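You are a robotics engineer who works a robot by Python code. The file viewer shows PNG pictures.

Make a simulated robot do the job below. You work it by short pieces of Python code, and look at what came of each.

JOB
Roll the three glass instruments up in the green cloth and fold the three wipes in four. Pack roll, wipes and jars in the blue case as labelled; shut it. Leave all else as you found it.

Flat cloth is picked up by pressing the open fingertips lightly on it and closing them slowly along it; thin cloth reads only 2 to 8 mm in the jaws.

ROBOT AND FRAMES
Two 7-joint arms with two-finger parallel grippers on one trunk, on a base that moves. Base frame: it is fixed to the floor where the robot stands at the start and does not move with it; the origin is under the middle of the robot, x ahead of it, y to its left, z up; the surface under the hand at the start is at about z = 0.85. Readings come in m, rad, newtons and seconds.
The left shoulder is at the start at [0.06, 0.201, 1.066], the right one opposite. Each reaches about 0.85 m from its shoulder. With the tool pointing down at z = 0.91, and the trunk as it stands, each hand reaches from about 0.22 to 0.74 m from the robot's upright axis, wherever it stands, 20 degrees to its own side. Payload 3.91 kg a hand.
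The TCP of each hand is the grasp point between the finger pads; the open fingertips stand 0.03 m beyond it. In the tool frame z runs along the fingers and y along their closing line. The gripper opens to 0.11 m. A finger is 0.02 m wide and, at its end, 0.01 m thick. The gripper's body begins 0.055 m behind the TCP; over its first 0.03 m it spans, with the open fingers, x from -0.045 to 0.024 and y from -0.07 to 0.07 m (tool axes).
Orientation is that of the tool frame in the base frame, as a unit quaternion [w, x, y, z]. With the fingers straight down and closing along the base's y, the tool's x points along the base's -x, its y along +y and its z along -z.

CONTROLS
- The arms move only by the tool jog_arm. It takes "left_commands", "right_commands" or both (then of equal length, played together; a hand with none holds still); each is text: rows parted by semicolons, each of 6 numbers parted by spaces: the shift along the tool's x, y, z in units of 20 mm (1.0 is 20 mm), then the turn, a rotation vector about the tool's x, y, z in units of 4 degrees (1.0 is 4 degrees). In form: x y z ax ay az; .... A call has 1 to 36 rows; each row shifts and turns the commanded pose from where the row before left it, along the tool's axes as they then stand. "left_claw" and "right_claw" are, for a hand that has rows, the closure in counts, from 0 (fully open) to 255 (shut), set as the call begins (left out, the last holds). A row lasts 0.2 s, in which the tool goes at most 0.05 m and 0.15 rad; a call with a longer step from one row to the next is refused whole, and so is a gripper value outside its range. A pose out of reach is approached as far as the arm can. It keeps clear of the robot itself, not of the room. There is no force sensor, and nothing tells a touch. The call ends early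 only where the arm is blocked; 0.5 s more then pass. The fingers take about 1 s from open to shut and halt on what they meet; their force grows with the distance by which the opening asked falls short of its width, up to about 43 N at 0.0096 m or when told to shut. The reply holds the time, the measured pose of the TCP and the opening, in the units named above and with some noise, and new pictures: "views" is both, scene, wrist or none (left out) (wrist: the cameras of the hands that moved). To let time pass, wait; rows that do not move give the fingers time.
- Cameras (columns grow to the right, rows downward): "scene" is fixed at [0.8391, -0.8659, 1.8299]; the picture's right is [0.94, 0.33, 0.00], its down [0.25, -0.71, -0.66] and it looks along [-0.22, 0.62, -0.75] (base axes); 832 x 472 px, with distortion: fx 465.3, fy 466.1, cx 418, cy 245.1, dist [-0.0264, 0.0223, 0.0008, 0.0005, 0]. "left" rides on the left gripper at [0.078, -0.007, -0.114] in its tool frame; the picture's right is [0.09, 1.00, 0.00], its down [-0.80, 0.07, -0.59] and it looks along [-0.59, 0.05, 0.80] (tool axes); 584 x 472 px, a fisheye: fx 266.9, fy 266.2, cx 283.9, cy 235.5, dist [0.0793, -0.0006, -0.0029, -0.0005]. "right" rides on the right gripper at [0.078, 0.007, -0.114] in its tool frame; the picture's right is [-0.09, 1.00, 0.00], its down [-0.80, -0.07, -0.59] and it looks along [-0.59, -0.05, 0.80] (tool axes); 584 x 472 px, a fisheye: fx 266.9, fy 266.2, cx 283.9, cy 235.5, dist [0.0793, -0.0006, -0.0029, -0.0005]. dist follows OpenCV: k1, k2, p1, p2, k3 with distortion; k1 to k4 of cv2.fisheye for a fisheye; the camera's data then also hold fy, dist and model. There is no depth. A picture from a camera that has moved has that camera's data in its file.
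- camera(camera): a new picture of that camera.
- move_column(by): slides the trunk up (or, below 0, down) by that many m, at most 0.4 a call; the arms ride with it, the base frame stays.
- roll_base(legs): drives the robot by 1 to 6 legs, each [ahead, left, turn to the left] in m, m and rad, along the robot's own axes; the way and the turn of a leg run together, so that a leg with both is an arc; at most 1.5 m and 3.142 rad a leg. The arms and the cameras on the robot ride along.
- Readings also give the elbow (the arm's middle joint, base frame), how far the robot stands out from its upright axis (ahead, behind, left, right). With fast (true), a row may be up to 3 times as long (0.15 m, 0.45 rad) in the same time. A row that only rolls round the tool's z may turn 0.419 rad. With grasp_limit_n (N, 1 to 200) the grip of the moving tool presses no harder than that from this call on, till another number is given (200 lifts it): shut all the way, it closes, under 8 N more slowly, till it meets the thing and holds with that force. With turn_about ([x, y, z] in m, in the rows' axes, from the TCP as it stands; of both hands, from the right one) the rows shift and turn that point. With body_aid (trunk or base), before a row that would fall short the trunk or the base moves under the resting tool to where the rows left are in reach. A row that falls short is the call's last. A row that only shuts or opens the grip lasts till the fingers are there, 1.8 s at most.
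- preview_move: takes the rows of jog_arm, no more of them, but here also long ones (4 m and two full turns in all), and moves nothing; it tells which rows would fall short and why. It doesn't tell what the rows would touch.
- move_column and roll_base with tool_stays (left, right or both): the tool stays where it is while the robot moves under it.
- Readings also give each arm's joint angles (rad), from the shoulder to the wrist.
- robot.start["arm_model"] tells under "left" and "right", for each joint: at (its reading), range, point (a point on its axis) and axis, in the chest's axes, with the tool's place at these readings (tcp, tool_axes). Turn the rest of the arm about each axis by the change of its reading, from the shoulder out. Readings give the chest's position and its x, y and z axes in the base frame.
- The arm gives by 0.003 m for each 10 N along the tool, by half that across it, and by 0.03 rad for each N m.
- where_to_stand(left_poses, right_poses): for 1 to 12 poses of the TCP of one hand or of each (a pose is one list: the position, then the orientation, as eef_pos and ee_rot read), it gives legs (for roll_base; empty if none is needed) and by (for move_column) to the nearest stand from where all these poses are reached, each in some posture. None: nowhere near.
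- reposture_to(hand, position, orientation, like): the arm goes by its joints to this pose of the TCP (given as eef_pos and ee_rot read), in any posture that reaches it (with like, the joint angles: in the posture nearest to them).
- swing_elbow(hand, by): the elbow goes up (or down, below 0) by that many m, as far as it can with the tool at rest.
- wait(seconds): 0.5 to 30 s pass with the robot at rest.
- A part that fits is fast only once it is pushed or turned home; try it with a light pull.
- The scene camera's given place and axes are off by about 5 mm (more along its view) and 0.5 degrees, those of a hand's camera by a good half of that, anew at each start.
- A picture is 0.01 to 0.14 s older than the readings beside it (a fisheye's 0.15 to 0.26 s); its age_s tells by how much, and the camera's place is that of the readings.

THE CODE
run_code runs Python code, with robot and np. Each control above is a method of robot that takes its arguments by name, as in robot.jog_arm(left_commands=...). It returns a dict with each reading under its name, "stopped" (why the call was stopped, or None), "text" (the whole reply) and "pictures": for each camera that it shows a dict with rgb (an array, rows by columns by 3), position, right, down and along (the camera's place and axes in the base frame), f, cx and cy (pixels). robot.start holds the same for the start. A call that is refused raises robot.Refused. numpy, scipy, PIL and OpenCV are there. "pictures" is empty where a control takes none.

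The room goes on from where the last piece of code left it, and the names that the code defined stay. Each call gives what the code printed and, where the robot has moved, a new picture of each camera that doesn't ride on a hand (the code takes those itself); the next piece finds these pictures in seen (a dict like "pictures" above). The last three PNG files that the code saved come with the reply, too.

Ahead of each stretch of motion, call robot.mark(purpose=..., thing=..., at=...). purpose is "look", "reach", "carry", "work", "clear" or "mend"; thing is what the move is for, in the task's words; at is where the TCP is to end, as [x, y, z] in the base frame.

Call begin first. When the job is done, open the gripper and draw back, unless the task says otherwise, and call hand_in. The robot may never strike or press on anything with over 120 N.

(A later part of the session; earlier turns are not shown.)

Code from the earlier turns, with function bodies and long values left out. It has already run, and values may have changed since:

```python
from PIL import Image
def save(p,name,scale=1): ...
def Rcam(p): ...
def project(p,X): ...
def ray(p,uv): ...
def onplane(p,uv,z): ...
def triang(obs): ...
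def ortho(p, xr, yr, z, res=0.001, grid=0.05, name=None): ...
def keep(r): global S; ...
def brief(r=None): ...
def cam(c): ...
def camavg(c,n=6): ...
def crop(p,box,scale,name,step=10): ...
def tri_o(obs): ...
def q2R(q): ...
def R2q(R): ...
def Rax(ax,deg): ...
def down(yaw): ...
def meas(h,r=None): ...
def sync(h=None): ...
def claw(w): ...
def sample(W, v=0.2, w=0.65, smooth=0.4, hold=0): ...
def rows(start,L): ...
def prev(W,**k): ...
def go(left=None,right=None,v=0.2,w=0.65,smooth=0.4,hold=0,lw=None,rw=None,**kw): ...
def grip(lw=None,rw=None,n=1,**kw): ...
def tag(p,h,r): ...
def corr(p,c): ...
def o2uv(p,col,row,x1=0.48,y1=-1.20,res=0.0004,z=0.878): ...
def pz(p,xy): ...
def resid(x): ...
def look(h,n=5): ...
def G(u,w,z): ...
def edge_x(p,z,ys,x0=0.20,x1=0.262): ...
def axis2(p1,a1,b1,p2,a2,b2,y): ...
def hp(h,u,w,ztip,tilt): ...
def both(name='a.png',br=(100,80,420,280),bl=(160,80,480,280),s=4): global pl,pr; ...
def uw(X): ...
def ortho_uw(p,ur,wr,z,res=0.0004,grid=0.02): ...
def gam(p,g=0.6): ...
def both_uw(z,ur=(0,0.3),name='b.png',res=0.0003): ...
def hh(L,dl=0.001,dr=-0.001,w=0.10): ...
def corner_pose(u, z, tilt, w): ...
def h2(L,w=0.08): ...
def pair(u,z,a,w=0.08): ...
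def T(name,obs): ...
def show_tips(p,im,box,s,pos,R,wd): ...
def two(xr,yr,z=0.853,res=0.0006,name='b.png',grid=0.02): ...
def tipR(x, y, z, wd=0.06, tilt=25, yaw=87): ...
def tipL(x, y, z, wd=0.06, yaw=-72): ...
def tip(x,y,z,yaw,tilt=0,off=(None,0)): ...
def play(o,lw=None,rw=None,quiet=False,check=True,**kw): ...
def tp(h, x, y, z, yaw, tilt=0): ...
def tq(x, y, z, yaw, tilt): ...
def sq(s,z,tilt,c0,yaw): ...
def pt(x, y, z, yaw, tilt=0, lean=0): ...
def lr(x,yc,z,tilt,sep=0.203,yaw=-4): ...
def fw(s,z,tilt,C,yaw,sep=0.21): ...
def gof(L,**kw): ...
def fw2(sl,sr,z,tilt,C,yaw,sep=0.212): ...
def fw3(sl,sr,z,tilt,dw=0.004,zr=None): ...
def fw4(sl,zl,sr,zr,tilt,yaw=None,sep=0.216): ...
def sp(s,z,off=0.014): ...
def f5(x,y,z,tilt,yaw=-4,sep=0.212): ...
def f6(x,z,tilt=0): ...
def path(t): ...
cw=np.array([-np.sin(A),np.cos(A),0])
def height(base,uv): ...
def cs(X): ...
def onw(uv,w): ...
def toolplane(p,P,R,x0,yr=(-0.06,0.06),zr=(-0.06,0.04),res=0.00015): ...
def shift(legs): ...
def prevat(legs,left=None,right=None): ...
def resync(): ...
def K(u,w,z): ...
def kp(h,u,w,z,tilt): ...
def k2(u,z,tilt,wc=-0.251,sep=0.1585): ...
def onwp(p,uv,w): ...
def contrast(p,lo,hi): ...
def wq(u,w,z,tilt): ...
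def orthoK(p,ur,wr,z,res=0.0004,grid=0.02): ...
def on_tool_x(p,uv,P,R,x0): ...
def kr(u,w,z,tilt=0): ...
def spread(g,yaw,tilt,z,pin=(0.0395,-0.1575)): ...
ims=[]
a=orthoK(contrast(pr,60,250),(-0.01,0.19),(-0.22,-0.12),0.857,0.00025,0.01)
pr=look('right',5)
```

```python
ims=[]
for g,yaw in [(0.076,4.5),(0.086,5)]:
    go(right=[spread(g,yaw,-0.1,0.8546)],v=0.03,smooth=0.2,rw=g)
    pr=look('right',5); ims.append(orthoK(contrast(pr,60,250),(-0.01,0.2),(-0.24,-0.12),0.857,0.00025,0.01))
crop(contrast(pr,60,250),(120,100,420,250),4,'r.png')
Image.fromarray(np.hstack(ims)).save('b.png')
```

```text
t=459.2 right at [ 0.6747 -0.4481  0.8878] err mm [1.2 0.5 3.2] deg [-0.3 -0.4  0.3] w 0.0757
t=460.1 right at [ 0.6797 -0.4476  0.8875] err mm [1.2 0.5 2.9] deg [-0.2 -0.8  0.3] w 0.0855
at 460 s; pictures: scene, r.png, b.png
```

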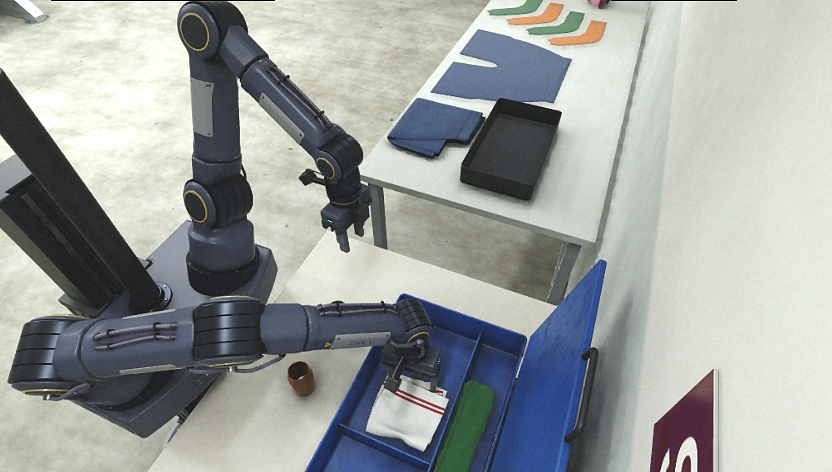

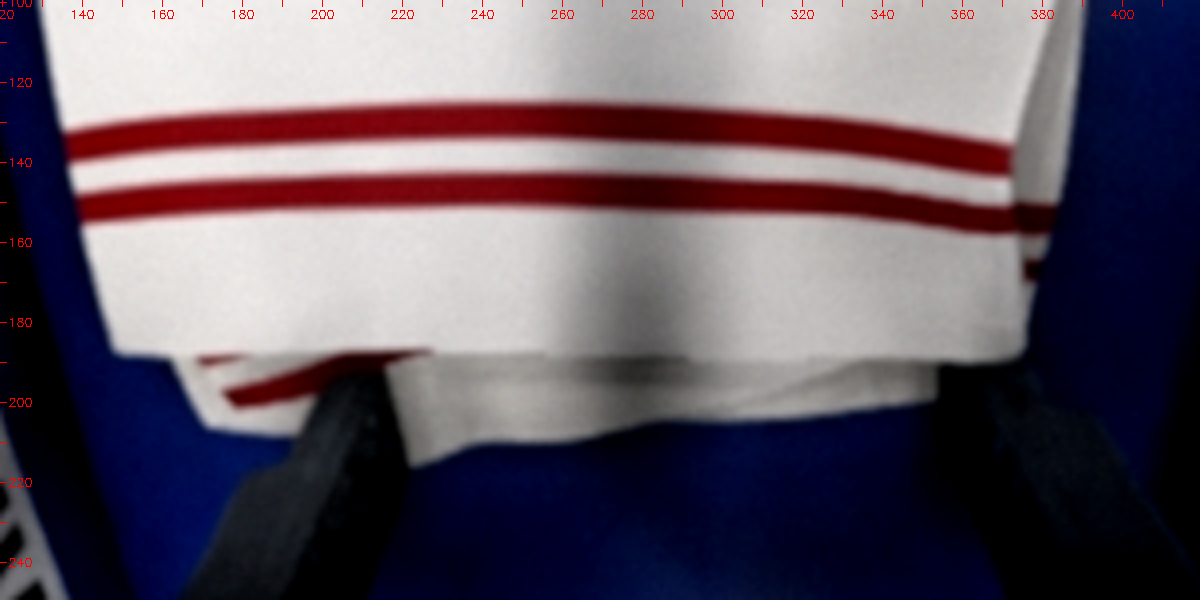

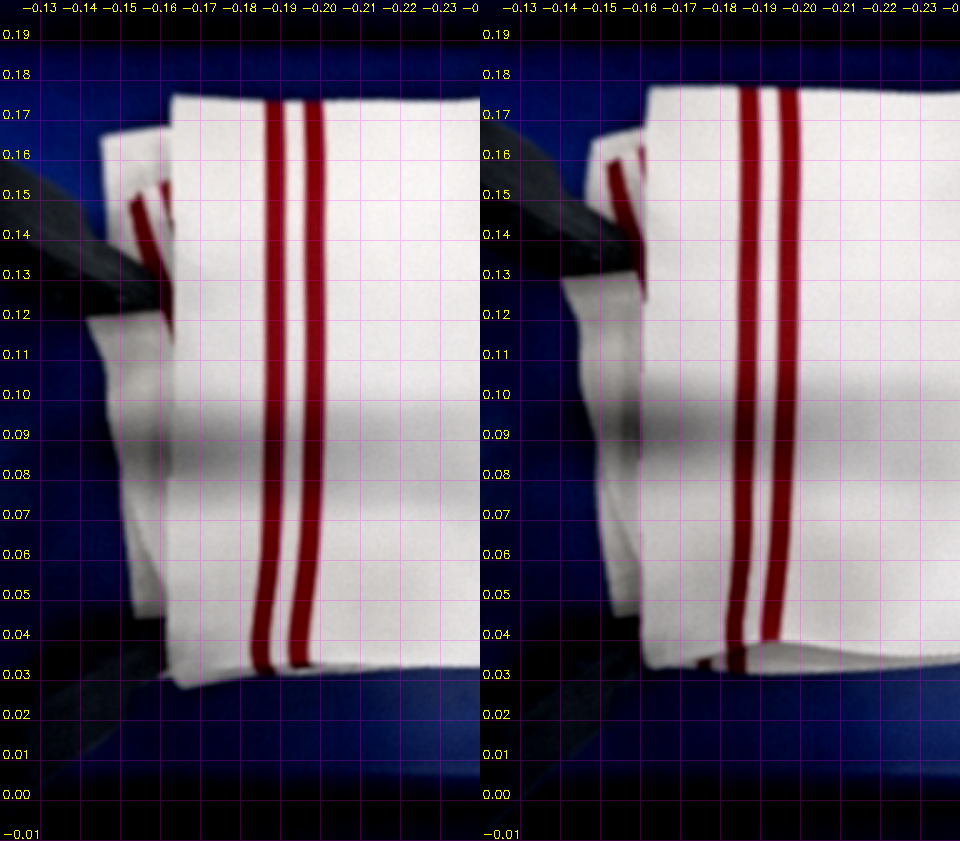

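```python
robot.mark(purpose='clear',thing='white wipe',at=list(K(0.09,-0.17,1.0)))
p,R=spread(0.086,5,0,0.862)
go(right=[(p,R),(p+0.004*cw+np.array([0,0,0.02]),R),(K(0.09,-0.16,0.99),down(80))],v=[0.03,0.06,0.12],quiet=True)
pr=look('right',8); crop(contrast(pr,60,250),(150,20,420,230),4,'r.png')
Image.fromarray(orthoK(contrast(pr,60,250),(-0.01,0.2),(-0.32,-0.11),0.858,0.0003,0.02)).save('b.png')
```

```text
at 462 s; pictures: scene, r.png, b.png
```

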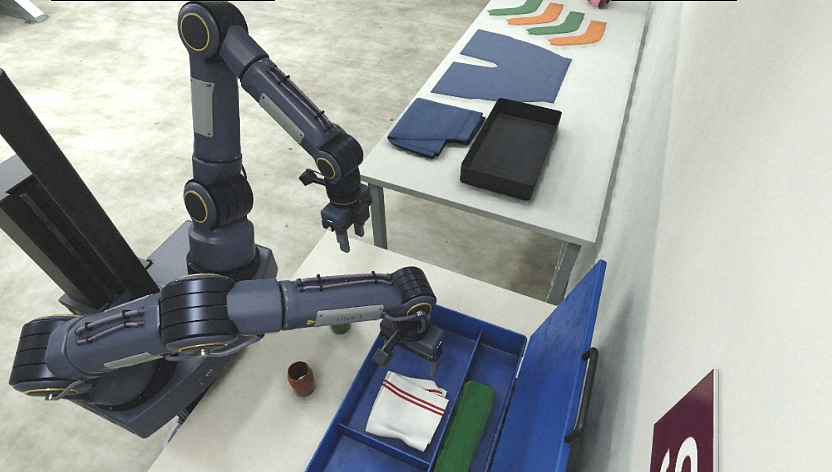

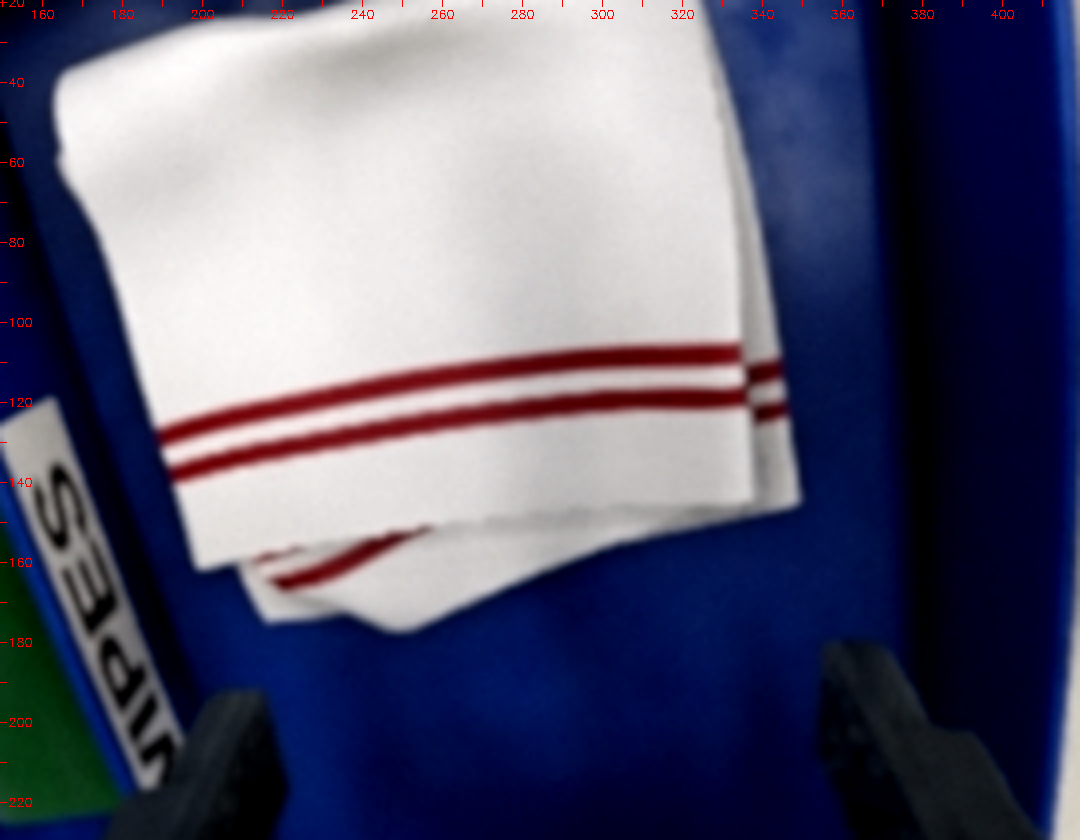

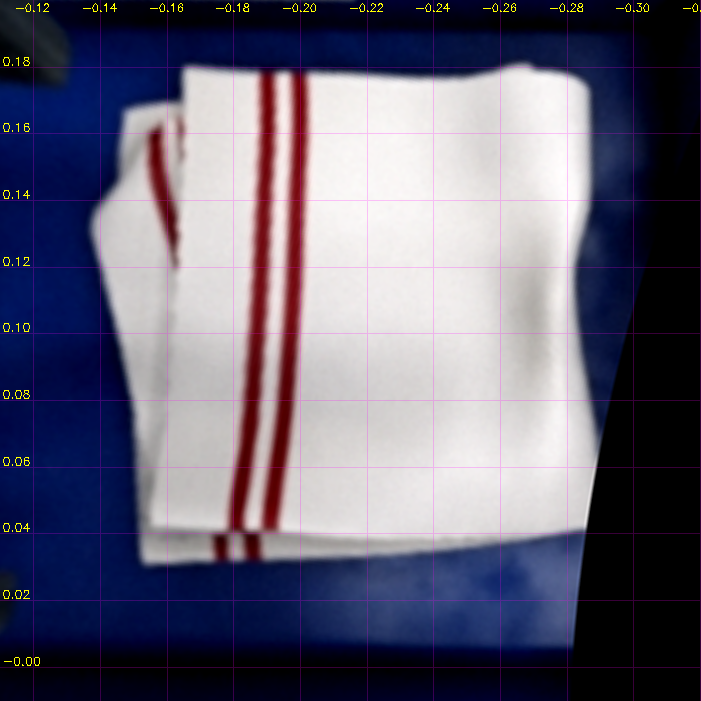

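```python
robot.mark(purpose='reach',thing='orange and purple wipes',at=[0.669,-1.356,0.882])
D=shift((0,-0.705)); print(D)
go(right=[(K(0.09,-0.25,1.03),down(45)),(np.array([0.669,-1.356,1.03])-D,down(-13))],
   left=[((0.55,-0.33,1.06),down(-12)),(np.array([0.636,-1.143,1.03])-D,down(-12))],v=0.18,w=0.7,lw=0.07,rw=0.07,quiet=True)
keep(robot.roll_base(legs=[[0,-0.705,0]])); resync(); brief()
go(left=[((0.636,-1.143,0.935),down(-12))],right=[((0.669,-1.356,0.935),down(-13))],v=0.12,quiet=True)
pl=look('left'); pr=look('right'); save(pl,'l.png',1.4); save(pr,'r.png',1.4)
Image.fromarray(np.hstack([ortho(pl,(0.54,0.77),(-1.26,-1.03),0.86,0.0004,0.02),ortho(pr,(0.54,0.77),(-1.47,-1.24),0.86,0.0004,0.02)])).save('b.png')
```

```text
[-0.04790306 -0.70337067  0.        ]
stopped None | clock 469.8 | left_eef_pos [0.6394, -1.1284, 1.0305] | left_ee_rot [0.001, 0.102, 0.995, -0.002] | left_gripper_width 0.0695 | right_eef_pos [0.6732, -1.3427, 1.0314] | right_ee_rot [-0.001, 0.117, 0.993, -0.002] | right_gripper_width 0.0698 | robot x, y, heading [0.075, -1.2025, -0.066] | trunk travel left (down, up) [-0.579, 0.011] |
at 472 s; pictures: scene, l.png, r.png, b.png
```

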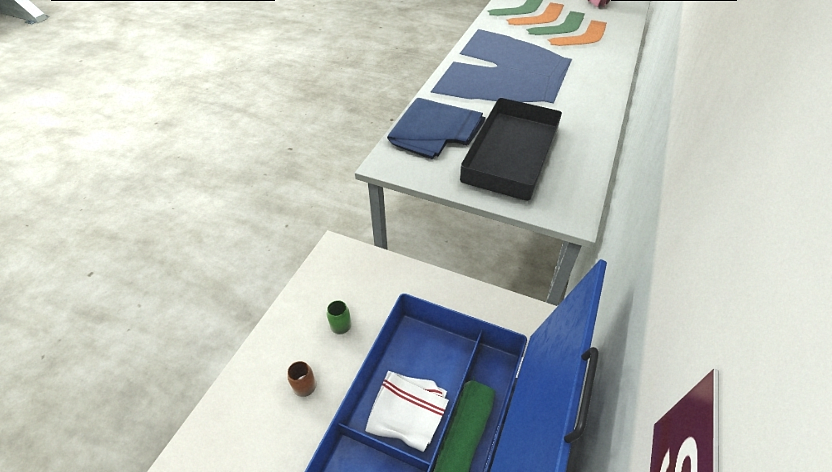

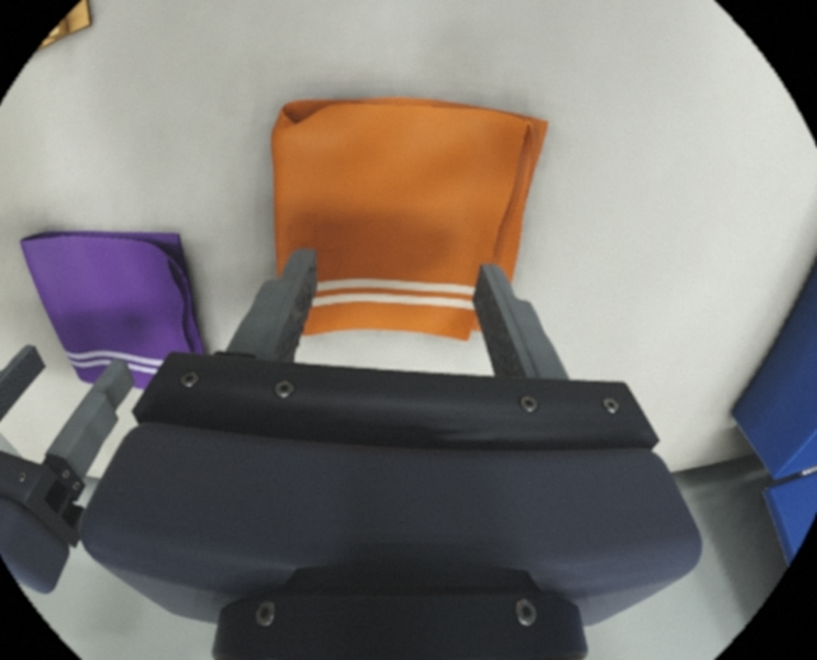

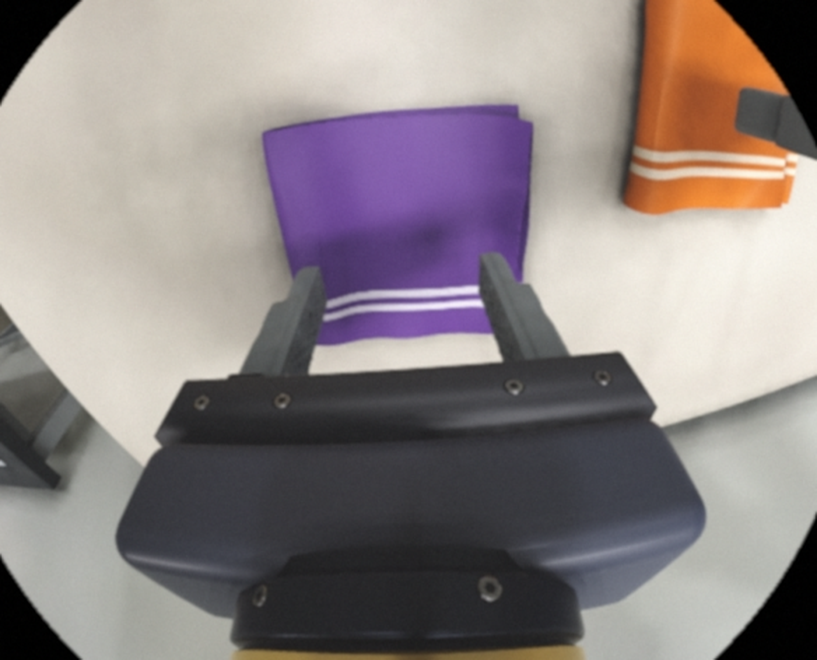

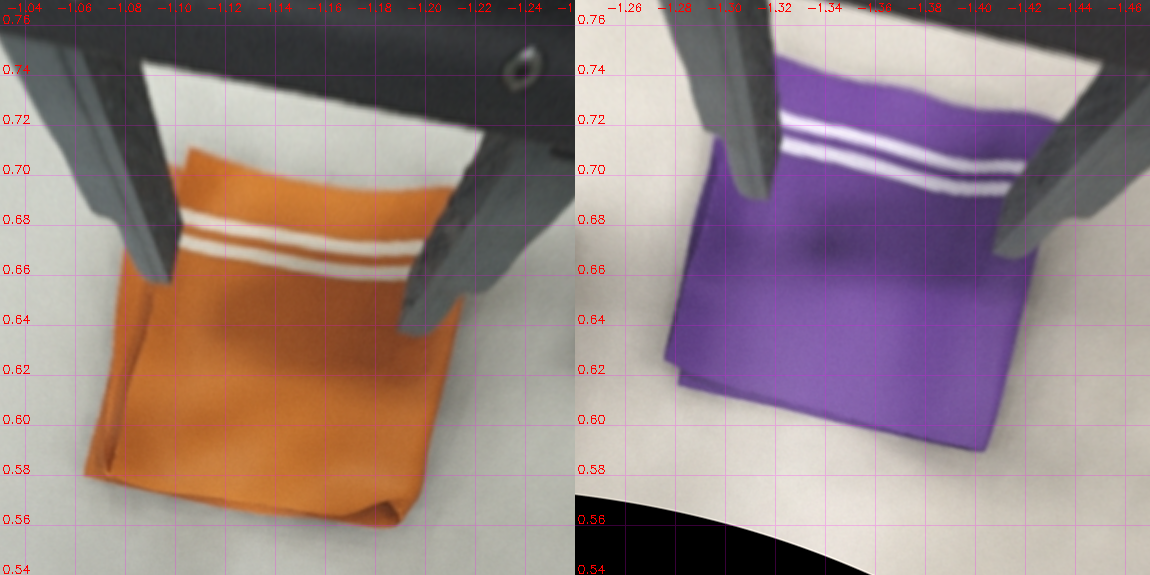

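```python
go(left=[((0.636,-1.146,0.895),down(-11)),((0.636,-1.146,0.8815),down(-11))],right=[((0.669,-1.357,0.915),down(-13)),((0.669,-1.357,0.91),down(-13))],v=[0.07,0.03],smooth=0.2)
grip(lw=0,grasp_limit_n=7.9)
pl=look('left'); pr=look('right'); save(pl,'l.png',1.4); crop(gam(pr,0.8),(400,0,584,260),3,'r.png');
```

```text
t=473.3 left at [ 0.6361 -1.1463  0.8844] err mm [ 0.1 -0.3  2.9] deg [-0.2 -0.1 -0.3] w 0.0695
t=473.3 right at [ 0.6684 -1.3574  0.9106] err mm [-0.6 -0.4  0.6] deg [-0.1 -0.2  0.1] w 0.0698
t=478.3 left at [ 0.6362 -1.1473  0.8844] err mm [ 0.2 -1.3  2.9] deg [-0.  -0.3  0.2] w 0.0155
at 478 s; pictures: scene, l.png, r.png
```

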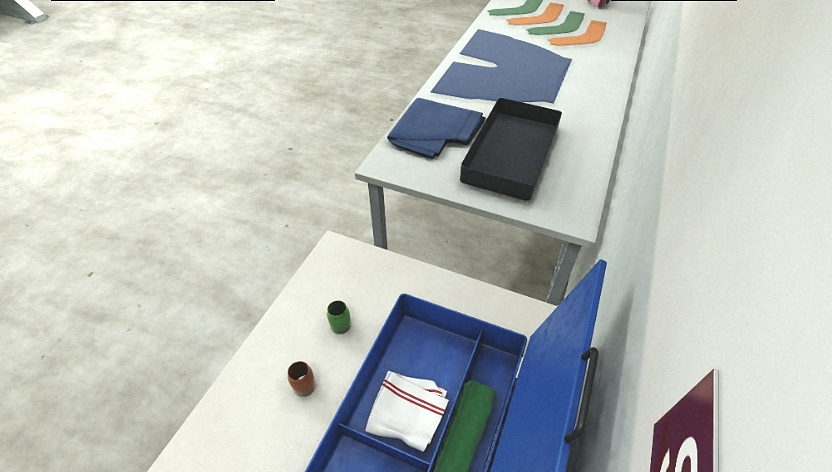

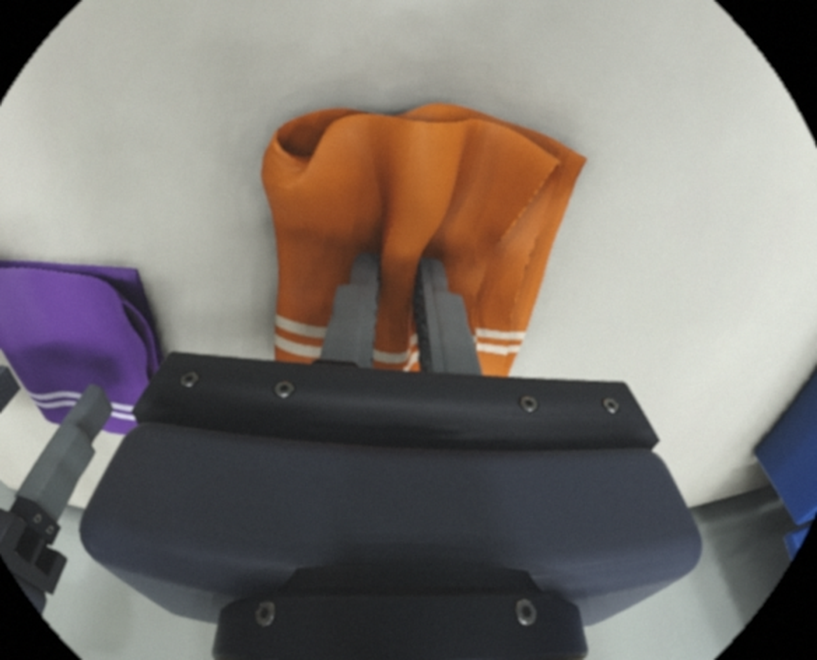

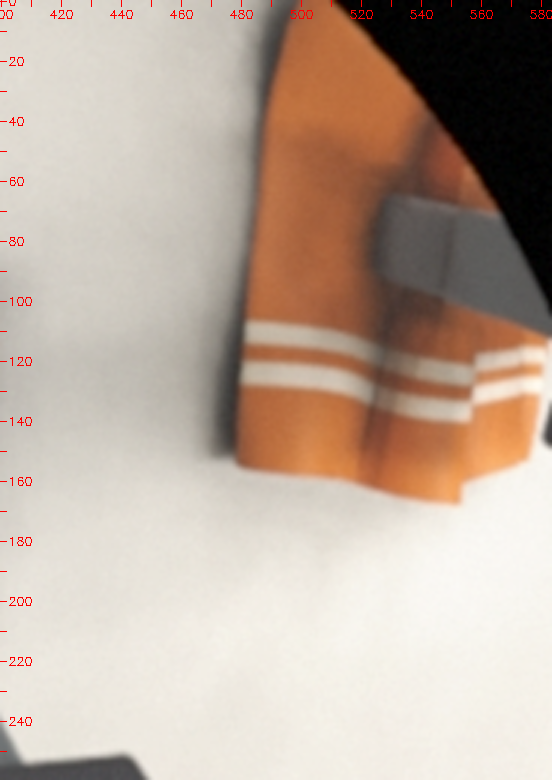

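```python
Image.fromarray(np.hstack([ortho(gam(pl,0.8),(0.54,0.73),(-1.24,-1.04),0.855,0.0003,0.02),ortho(gam(pr,0.8),(0.54,0.73),(-1.24,-1.04),0.855,0.0003,0.02)])).save('b.png')
crop(gam(pl,0.8),(180,60,430,270),5,'c1.png');
```

```text
at 478 s; pictures: b.png, c1.png
```

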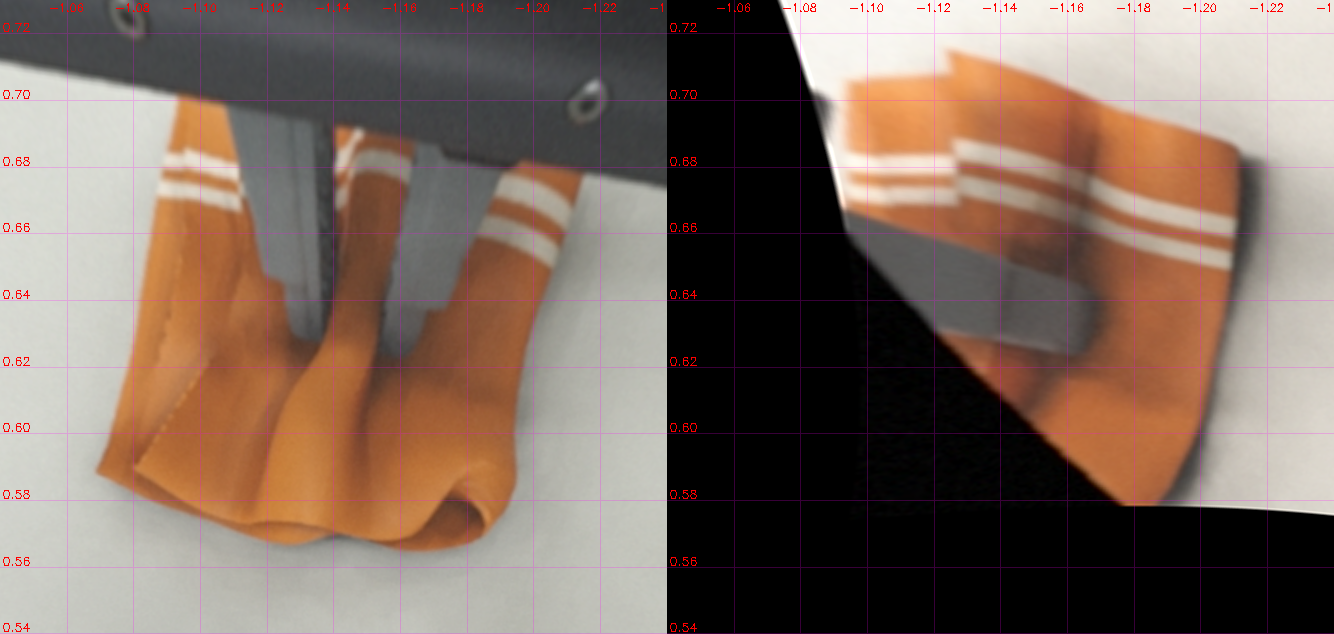

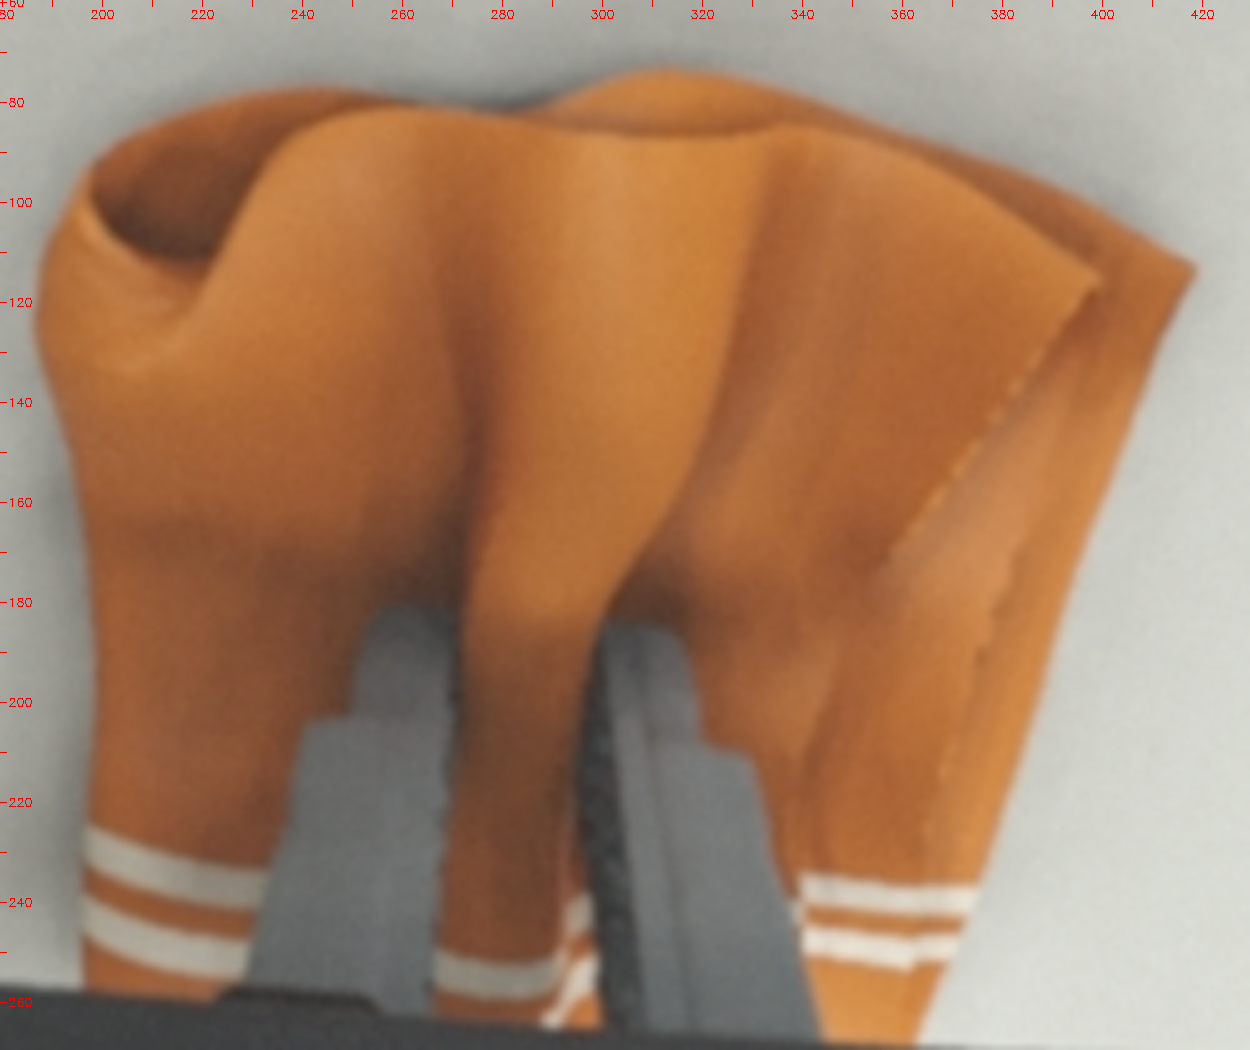

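```python
robot.mark(purpose='mend',thing='orange wipe',at=[0.627,-1.187,0.882])
for g in (0.034,0.052,0.072):
    grip(lw=g,quiet=True,grasp_limit_n=25)
pl=look('left'); save(pl,'l0.png',1.2)
c0=np.array([0.627,-1.209]); YS=-11
go(left=[((0.636,-1.146,0.90),down(-11)),sq(0.03,0.885,-3,c0,YS)],v=[0.06,0.08],quiet=True)
pl=look('left'); pr=look('right'); save(pl,'l.png',1.4)
Image.fromarray(np.hstack([ortho(gam(pl,0.8),(0.54,0.73),(-1.24,-1.04),0.857,0.0003,0.02),ortho(gam(pr,0.8),(0.54,0.73),(-1.24,-1.04),0.857,0.0003,0.02)])).save('b.png')
```

```text
at 483 s; pictures: scene, l0.png, l.png, b.png
```

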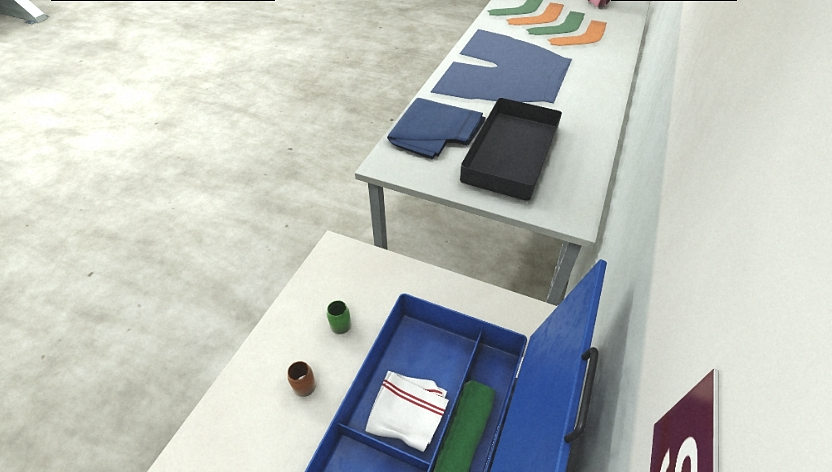

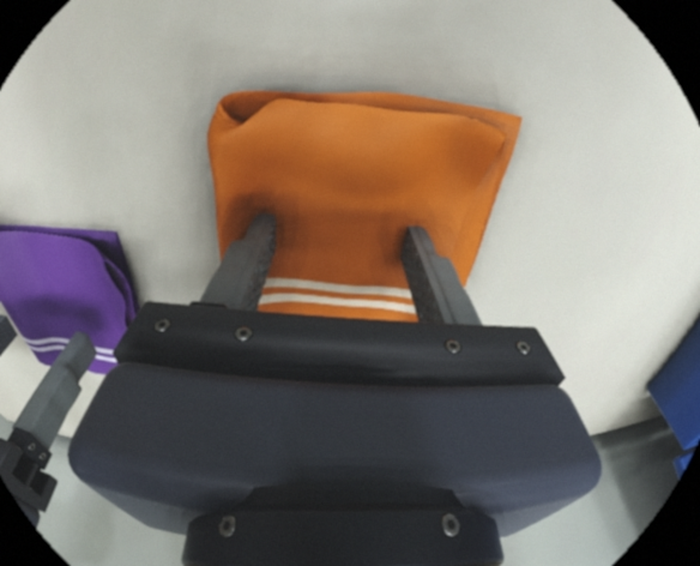

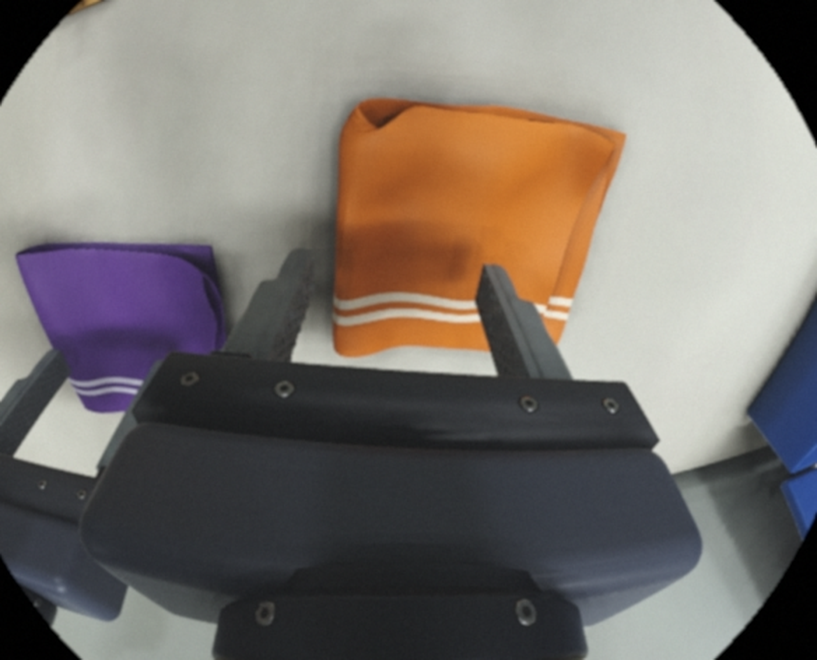

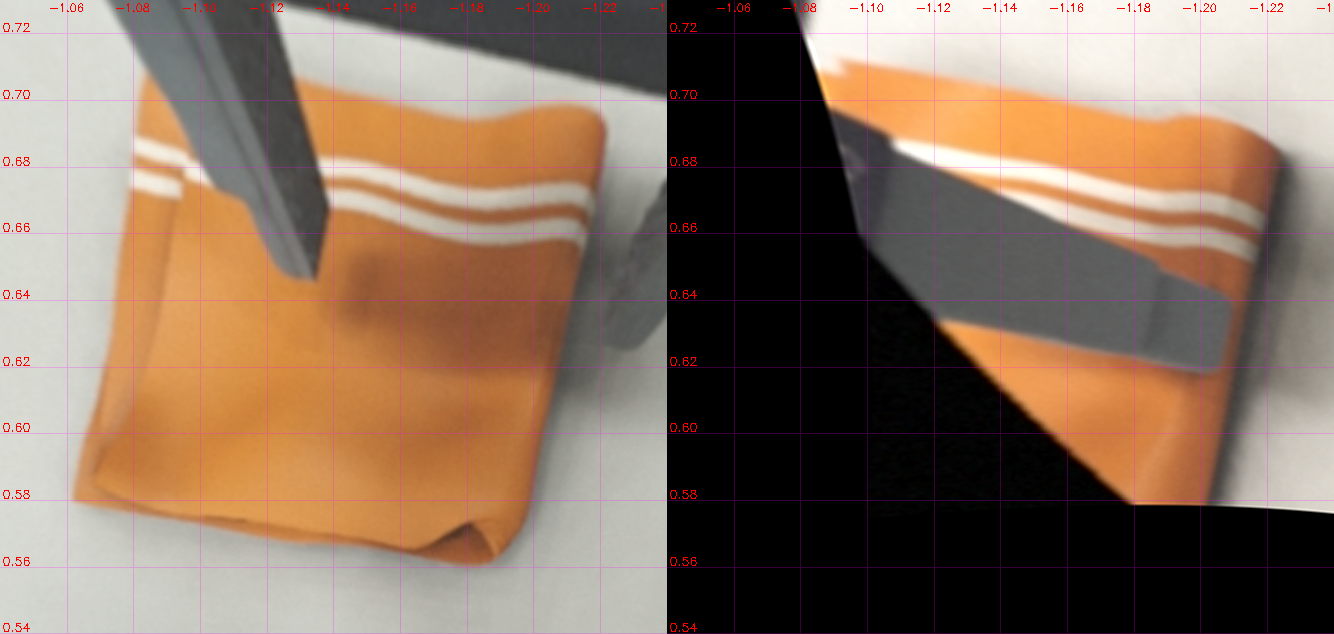

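```python
def pinpose(g,c0,yaw,s_in,z_in,diff=0.004):
    tilt=-np.degrees(np.arcsin(diff/(max(g,0.016)+0.01)))
    p,R=sq(s_in+0.005,z_in,tilt,c0,yaw)
    return (p-(g/2+0.005)*R[:,1],R)
c0=np.array([0.627,-1.208]); YS=-11
go(left=[pinpose(0.062,c0,YS,0.052,0.868),pinpose(0.062,c0,YS,0.052,0.8512)],v=[0.05,0.03],smooth=0.2,lw=0.062)
ims=[]
for g in (0.05,0.038,0.027,0.018):
    go(left=[pinpose(g,c0,YS,0.052,0.8512)],v=0.02,smooth=0.2,lw=g)
    pl=look('left',3); ims.append(crop(gam(pl,0.8),(190,50,470,280),2,None,step=0))
Image.fromarray(np.vstack([np.hstack(ims[:2]),np.hstack(ims[2:])])).save('l.png')
pr=look('right')
Image.fromarray(np.hstack([ortho(gam(pl,0.8),(0.54,0.73),(-1.24,-1.04),0.855,0.0003,0.02),ortho(gam(pr,0.8),(0.54,0.73),(-1.24,-1.04),0.855,0.0003,0.02)])).save('b.png')
```

```text
t=484.0 left at [ 0.63   -1.1898  0.8823] err mm [-0.7 -0.8  3.1] deg [ 0.  -0.2 -0.1] w 0.0622
t=485.2 left at [ 0.6313 -1.1876  0.882 ] err mm [-0.5 -4.2  2.9] deg [-0.5  0.2 -0.2] w 0.0495
t=486.1 left at [ 0.6326 -1.1822  0.8821] err mm [-0.2 -4.2  3. ] deg [-0.5  0.1 -0. ] w 0.0385
t=487.0 left at [ 0.6334 -1.1765  0.8823] err mm [-0.3 -3.2  3.3] deg [-0.3  0.1 -0.1] w 0.0265
t=487.7 left at [ 0.6335 -1.1744  0.8825] err mm [-0.9 -4.5  3.6] deg [-0.4 -0.1  0.1] w 0.0195
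at 488 s; pictures: scene, l.png, b.png
```

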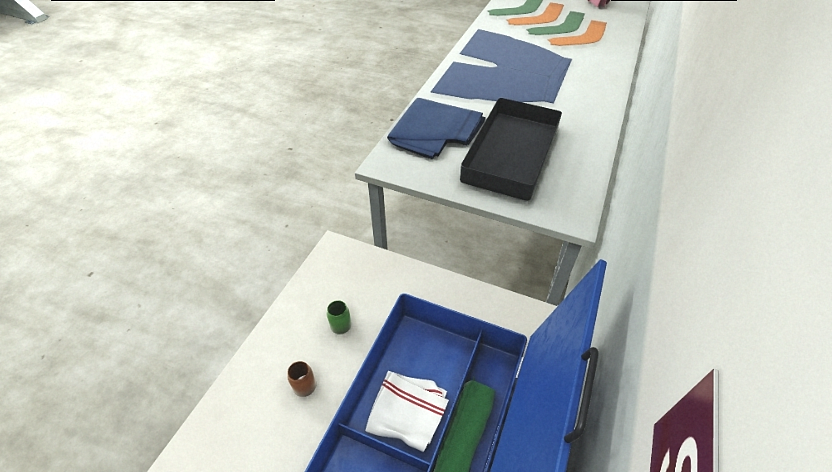

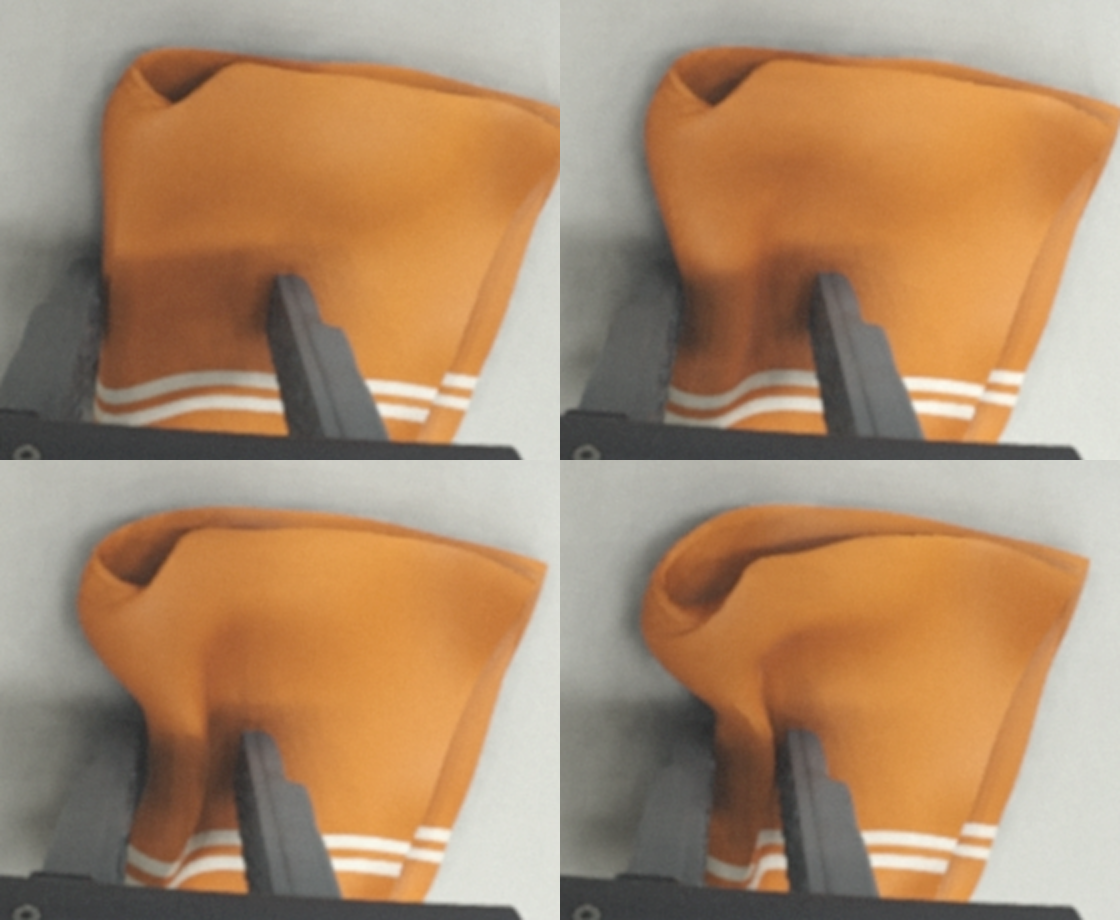

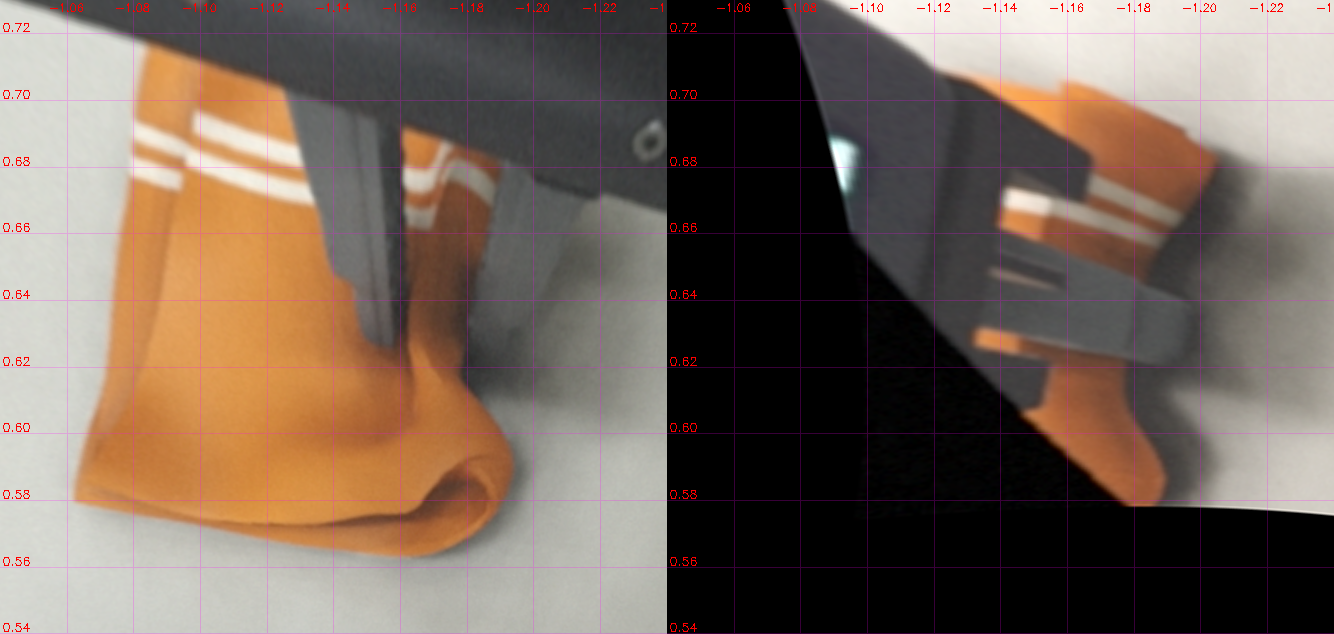

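```python
go(left=[pinpose(0.008,c0,YS,0.052,0.852)],v=0.02,smooth=0.2,lw=0,grasp_limit_n=25,hold=2)
robot.mark(purpose='carry',thing='orange wipe',at=list(K(0.10,-0.11,0.895)))
go(left=[sq(0.047,0.862,-9,c0,YS),sq(0.052,0.89,-12,c0,YS)],v=[0.03,0.05])
pl=look('left'); pr=look('right'); save(pl,'l.png',1.4); crop(gam(pr,0.8),(400,0,584,260),3,'r.png');
```

```text
t=488.8 left at [ 0.6354 -1.1677  0.885 ] err mm [ 0.1 -2.4  4.7] deg [0.4 0.  0.1] w 0.0123
t=490.6 left at [ 0.6359 -1.1636  0.9204] err mm [ 0.2 -0.5  1.1] deg [ 0.2  0.1 -0.2] w 0.008
at 491 s; pictures: scene, l.png, r.png
```

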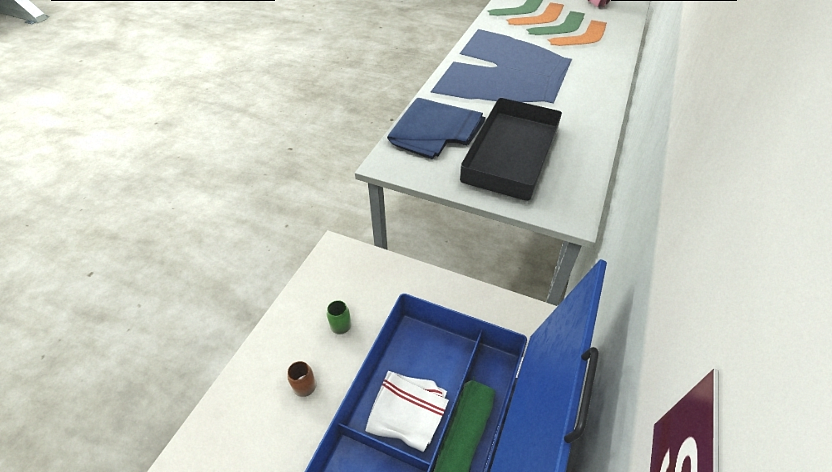

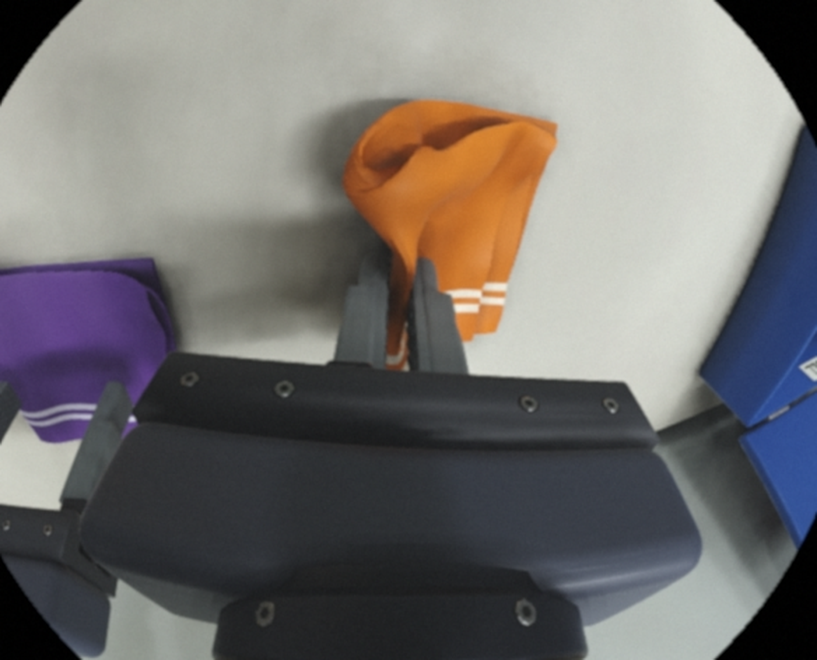

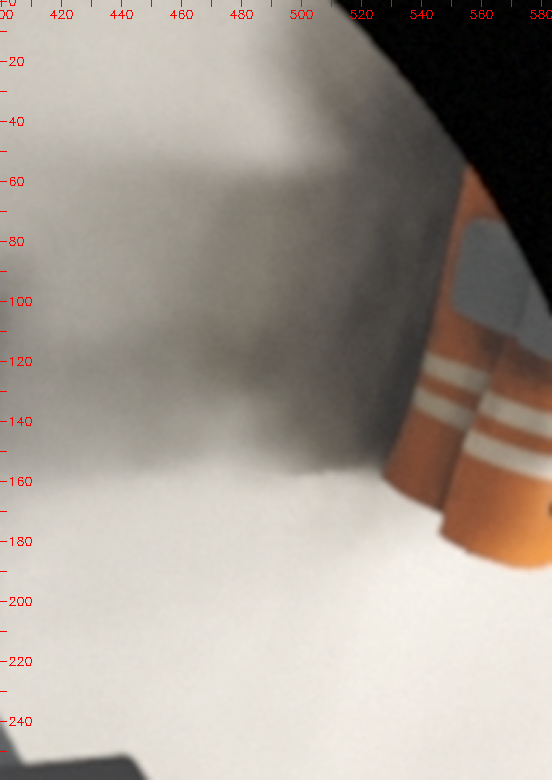

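```python
c2=np.array([0.6545,-1.421]); Y2=-13
robot.mark(purpose='reach',thing='purple wipe',at=list(pinpose(0.062,c2,Y2,0.052,0.8505)[0]))
go(right=[pinpose(0.062,c2,Y2,0.052,0.885),pinpose(0.062,c2,Y2,0.052,0.866),pinpose(0.062,c2,Y2,0.052,0.8503)],v=[0.08,0.06,0.03],smooth=0.2,rw=0.062)
ims=[]
for g in (0.05,0.038,0.027,0.018):
    go(right=[pinpose(g,c2,Y2,0.052,0.8503)],v=0.02,smooth=0.2,rw=g)
    pr=look('right',3); ims.append(crop(gam(pr,0.7),(190,50,470,280),2,None,step=0))
Image.fromarray(np.vstack([np.hstack(ims[:2]),np.hstack(ims[2:])])).save('r0.png')
go(right=[pinpose(0.008,c2,Y2,0.052,0.8512)],v=0.02,smooth=0.2,rw=0,grasp_limit_n=25,hold=2)
robot.mark(purpose='carry',thing='orange and purple wipes',at=list(K(0.10,-0.26,0.905)))
go(right=[sq(0.047,0.862,-9,c2,Y2),sq(0.052,0.89,-12,c2,Y2)],v=[0.03,0.05])
pr=look('right'); save(gam(pr,0.8),'r.png',1.4)
```

```text
t=492.8 right at [ 0.6589 -1.403   0.8814] err mm [ 0.  -0.9  3.1] deg [-0.   0.3  0. ] w 0.0617
t=494.2 right at [ 0.6607 -1.3985  0.8813] err mm [ 0.6 -1.9  3.1] deg [-0.3  0.1  0. ] w 0.05
t=495.2 right at [ 0.6615 -1.3943  0.8814] err mm [ 0.1 -3.1  3.2] deg [-0.4 -0.1  0. ] w 0.0367
t=495.9 right at [ 0.6624 -1.391   0.8815] err mm [-0.1 -4.5  3.4] deg [-0.8 -0.  -0.1] w 0.028
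t=496.9 right at [ 0.6629 -1.3878  0.8815] err mm [-0.3 -4.7  3.5] deg [-0.8  0.3 -0.1] w 0.0187
t=498.0 right at [ 0.6642 -1.3809  0.8816] err mm [-0.1 -2.3  2.1] deg [-0.2  0.1  0.3] w 0.0143
t=499.8 right at [ 0.6647 -1.3774  0.9199] err mm [-0.1 -1.   0.6] deg [-0.1 -0.   0.1] w 0.014
at 500 s; pictures: scene, r0.png, r.png
```

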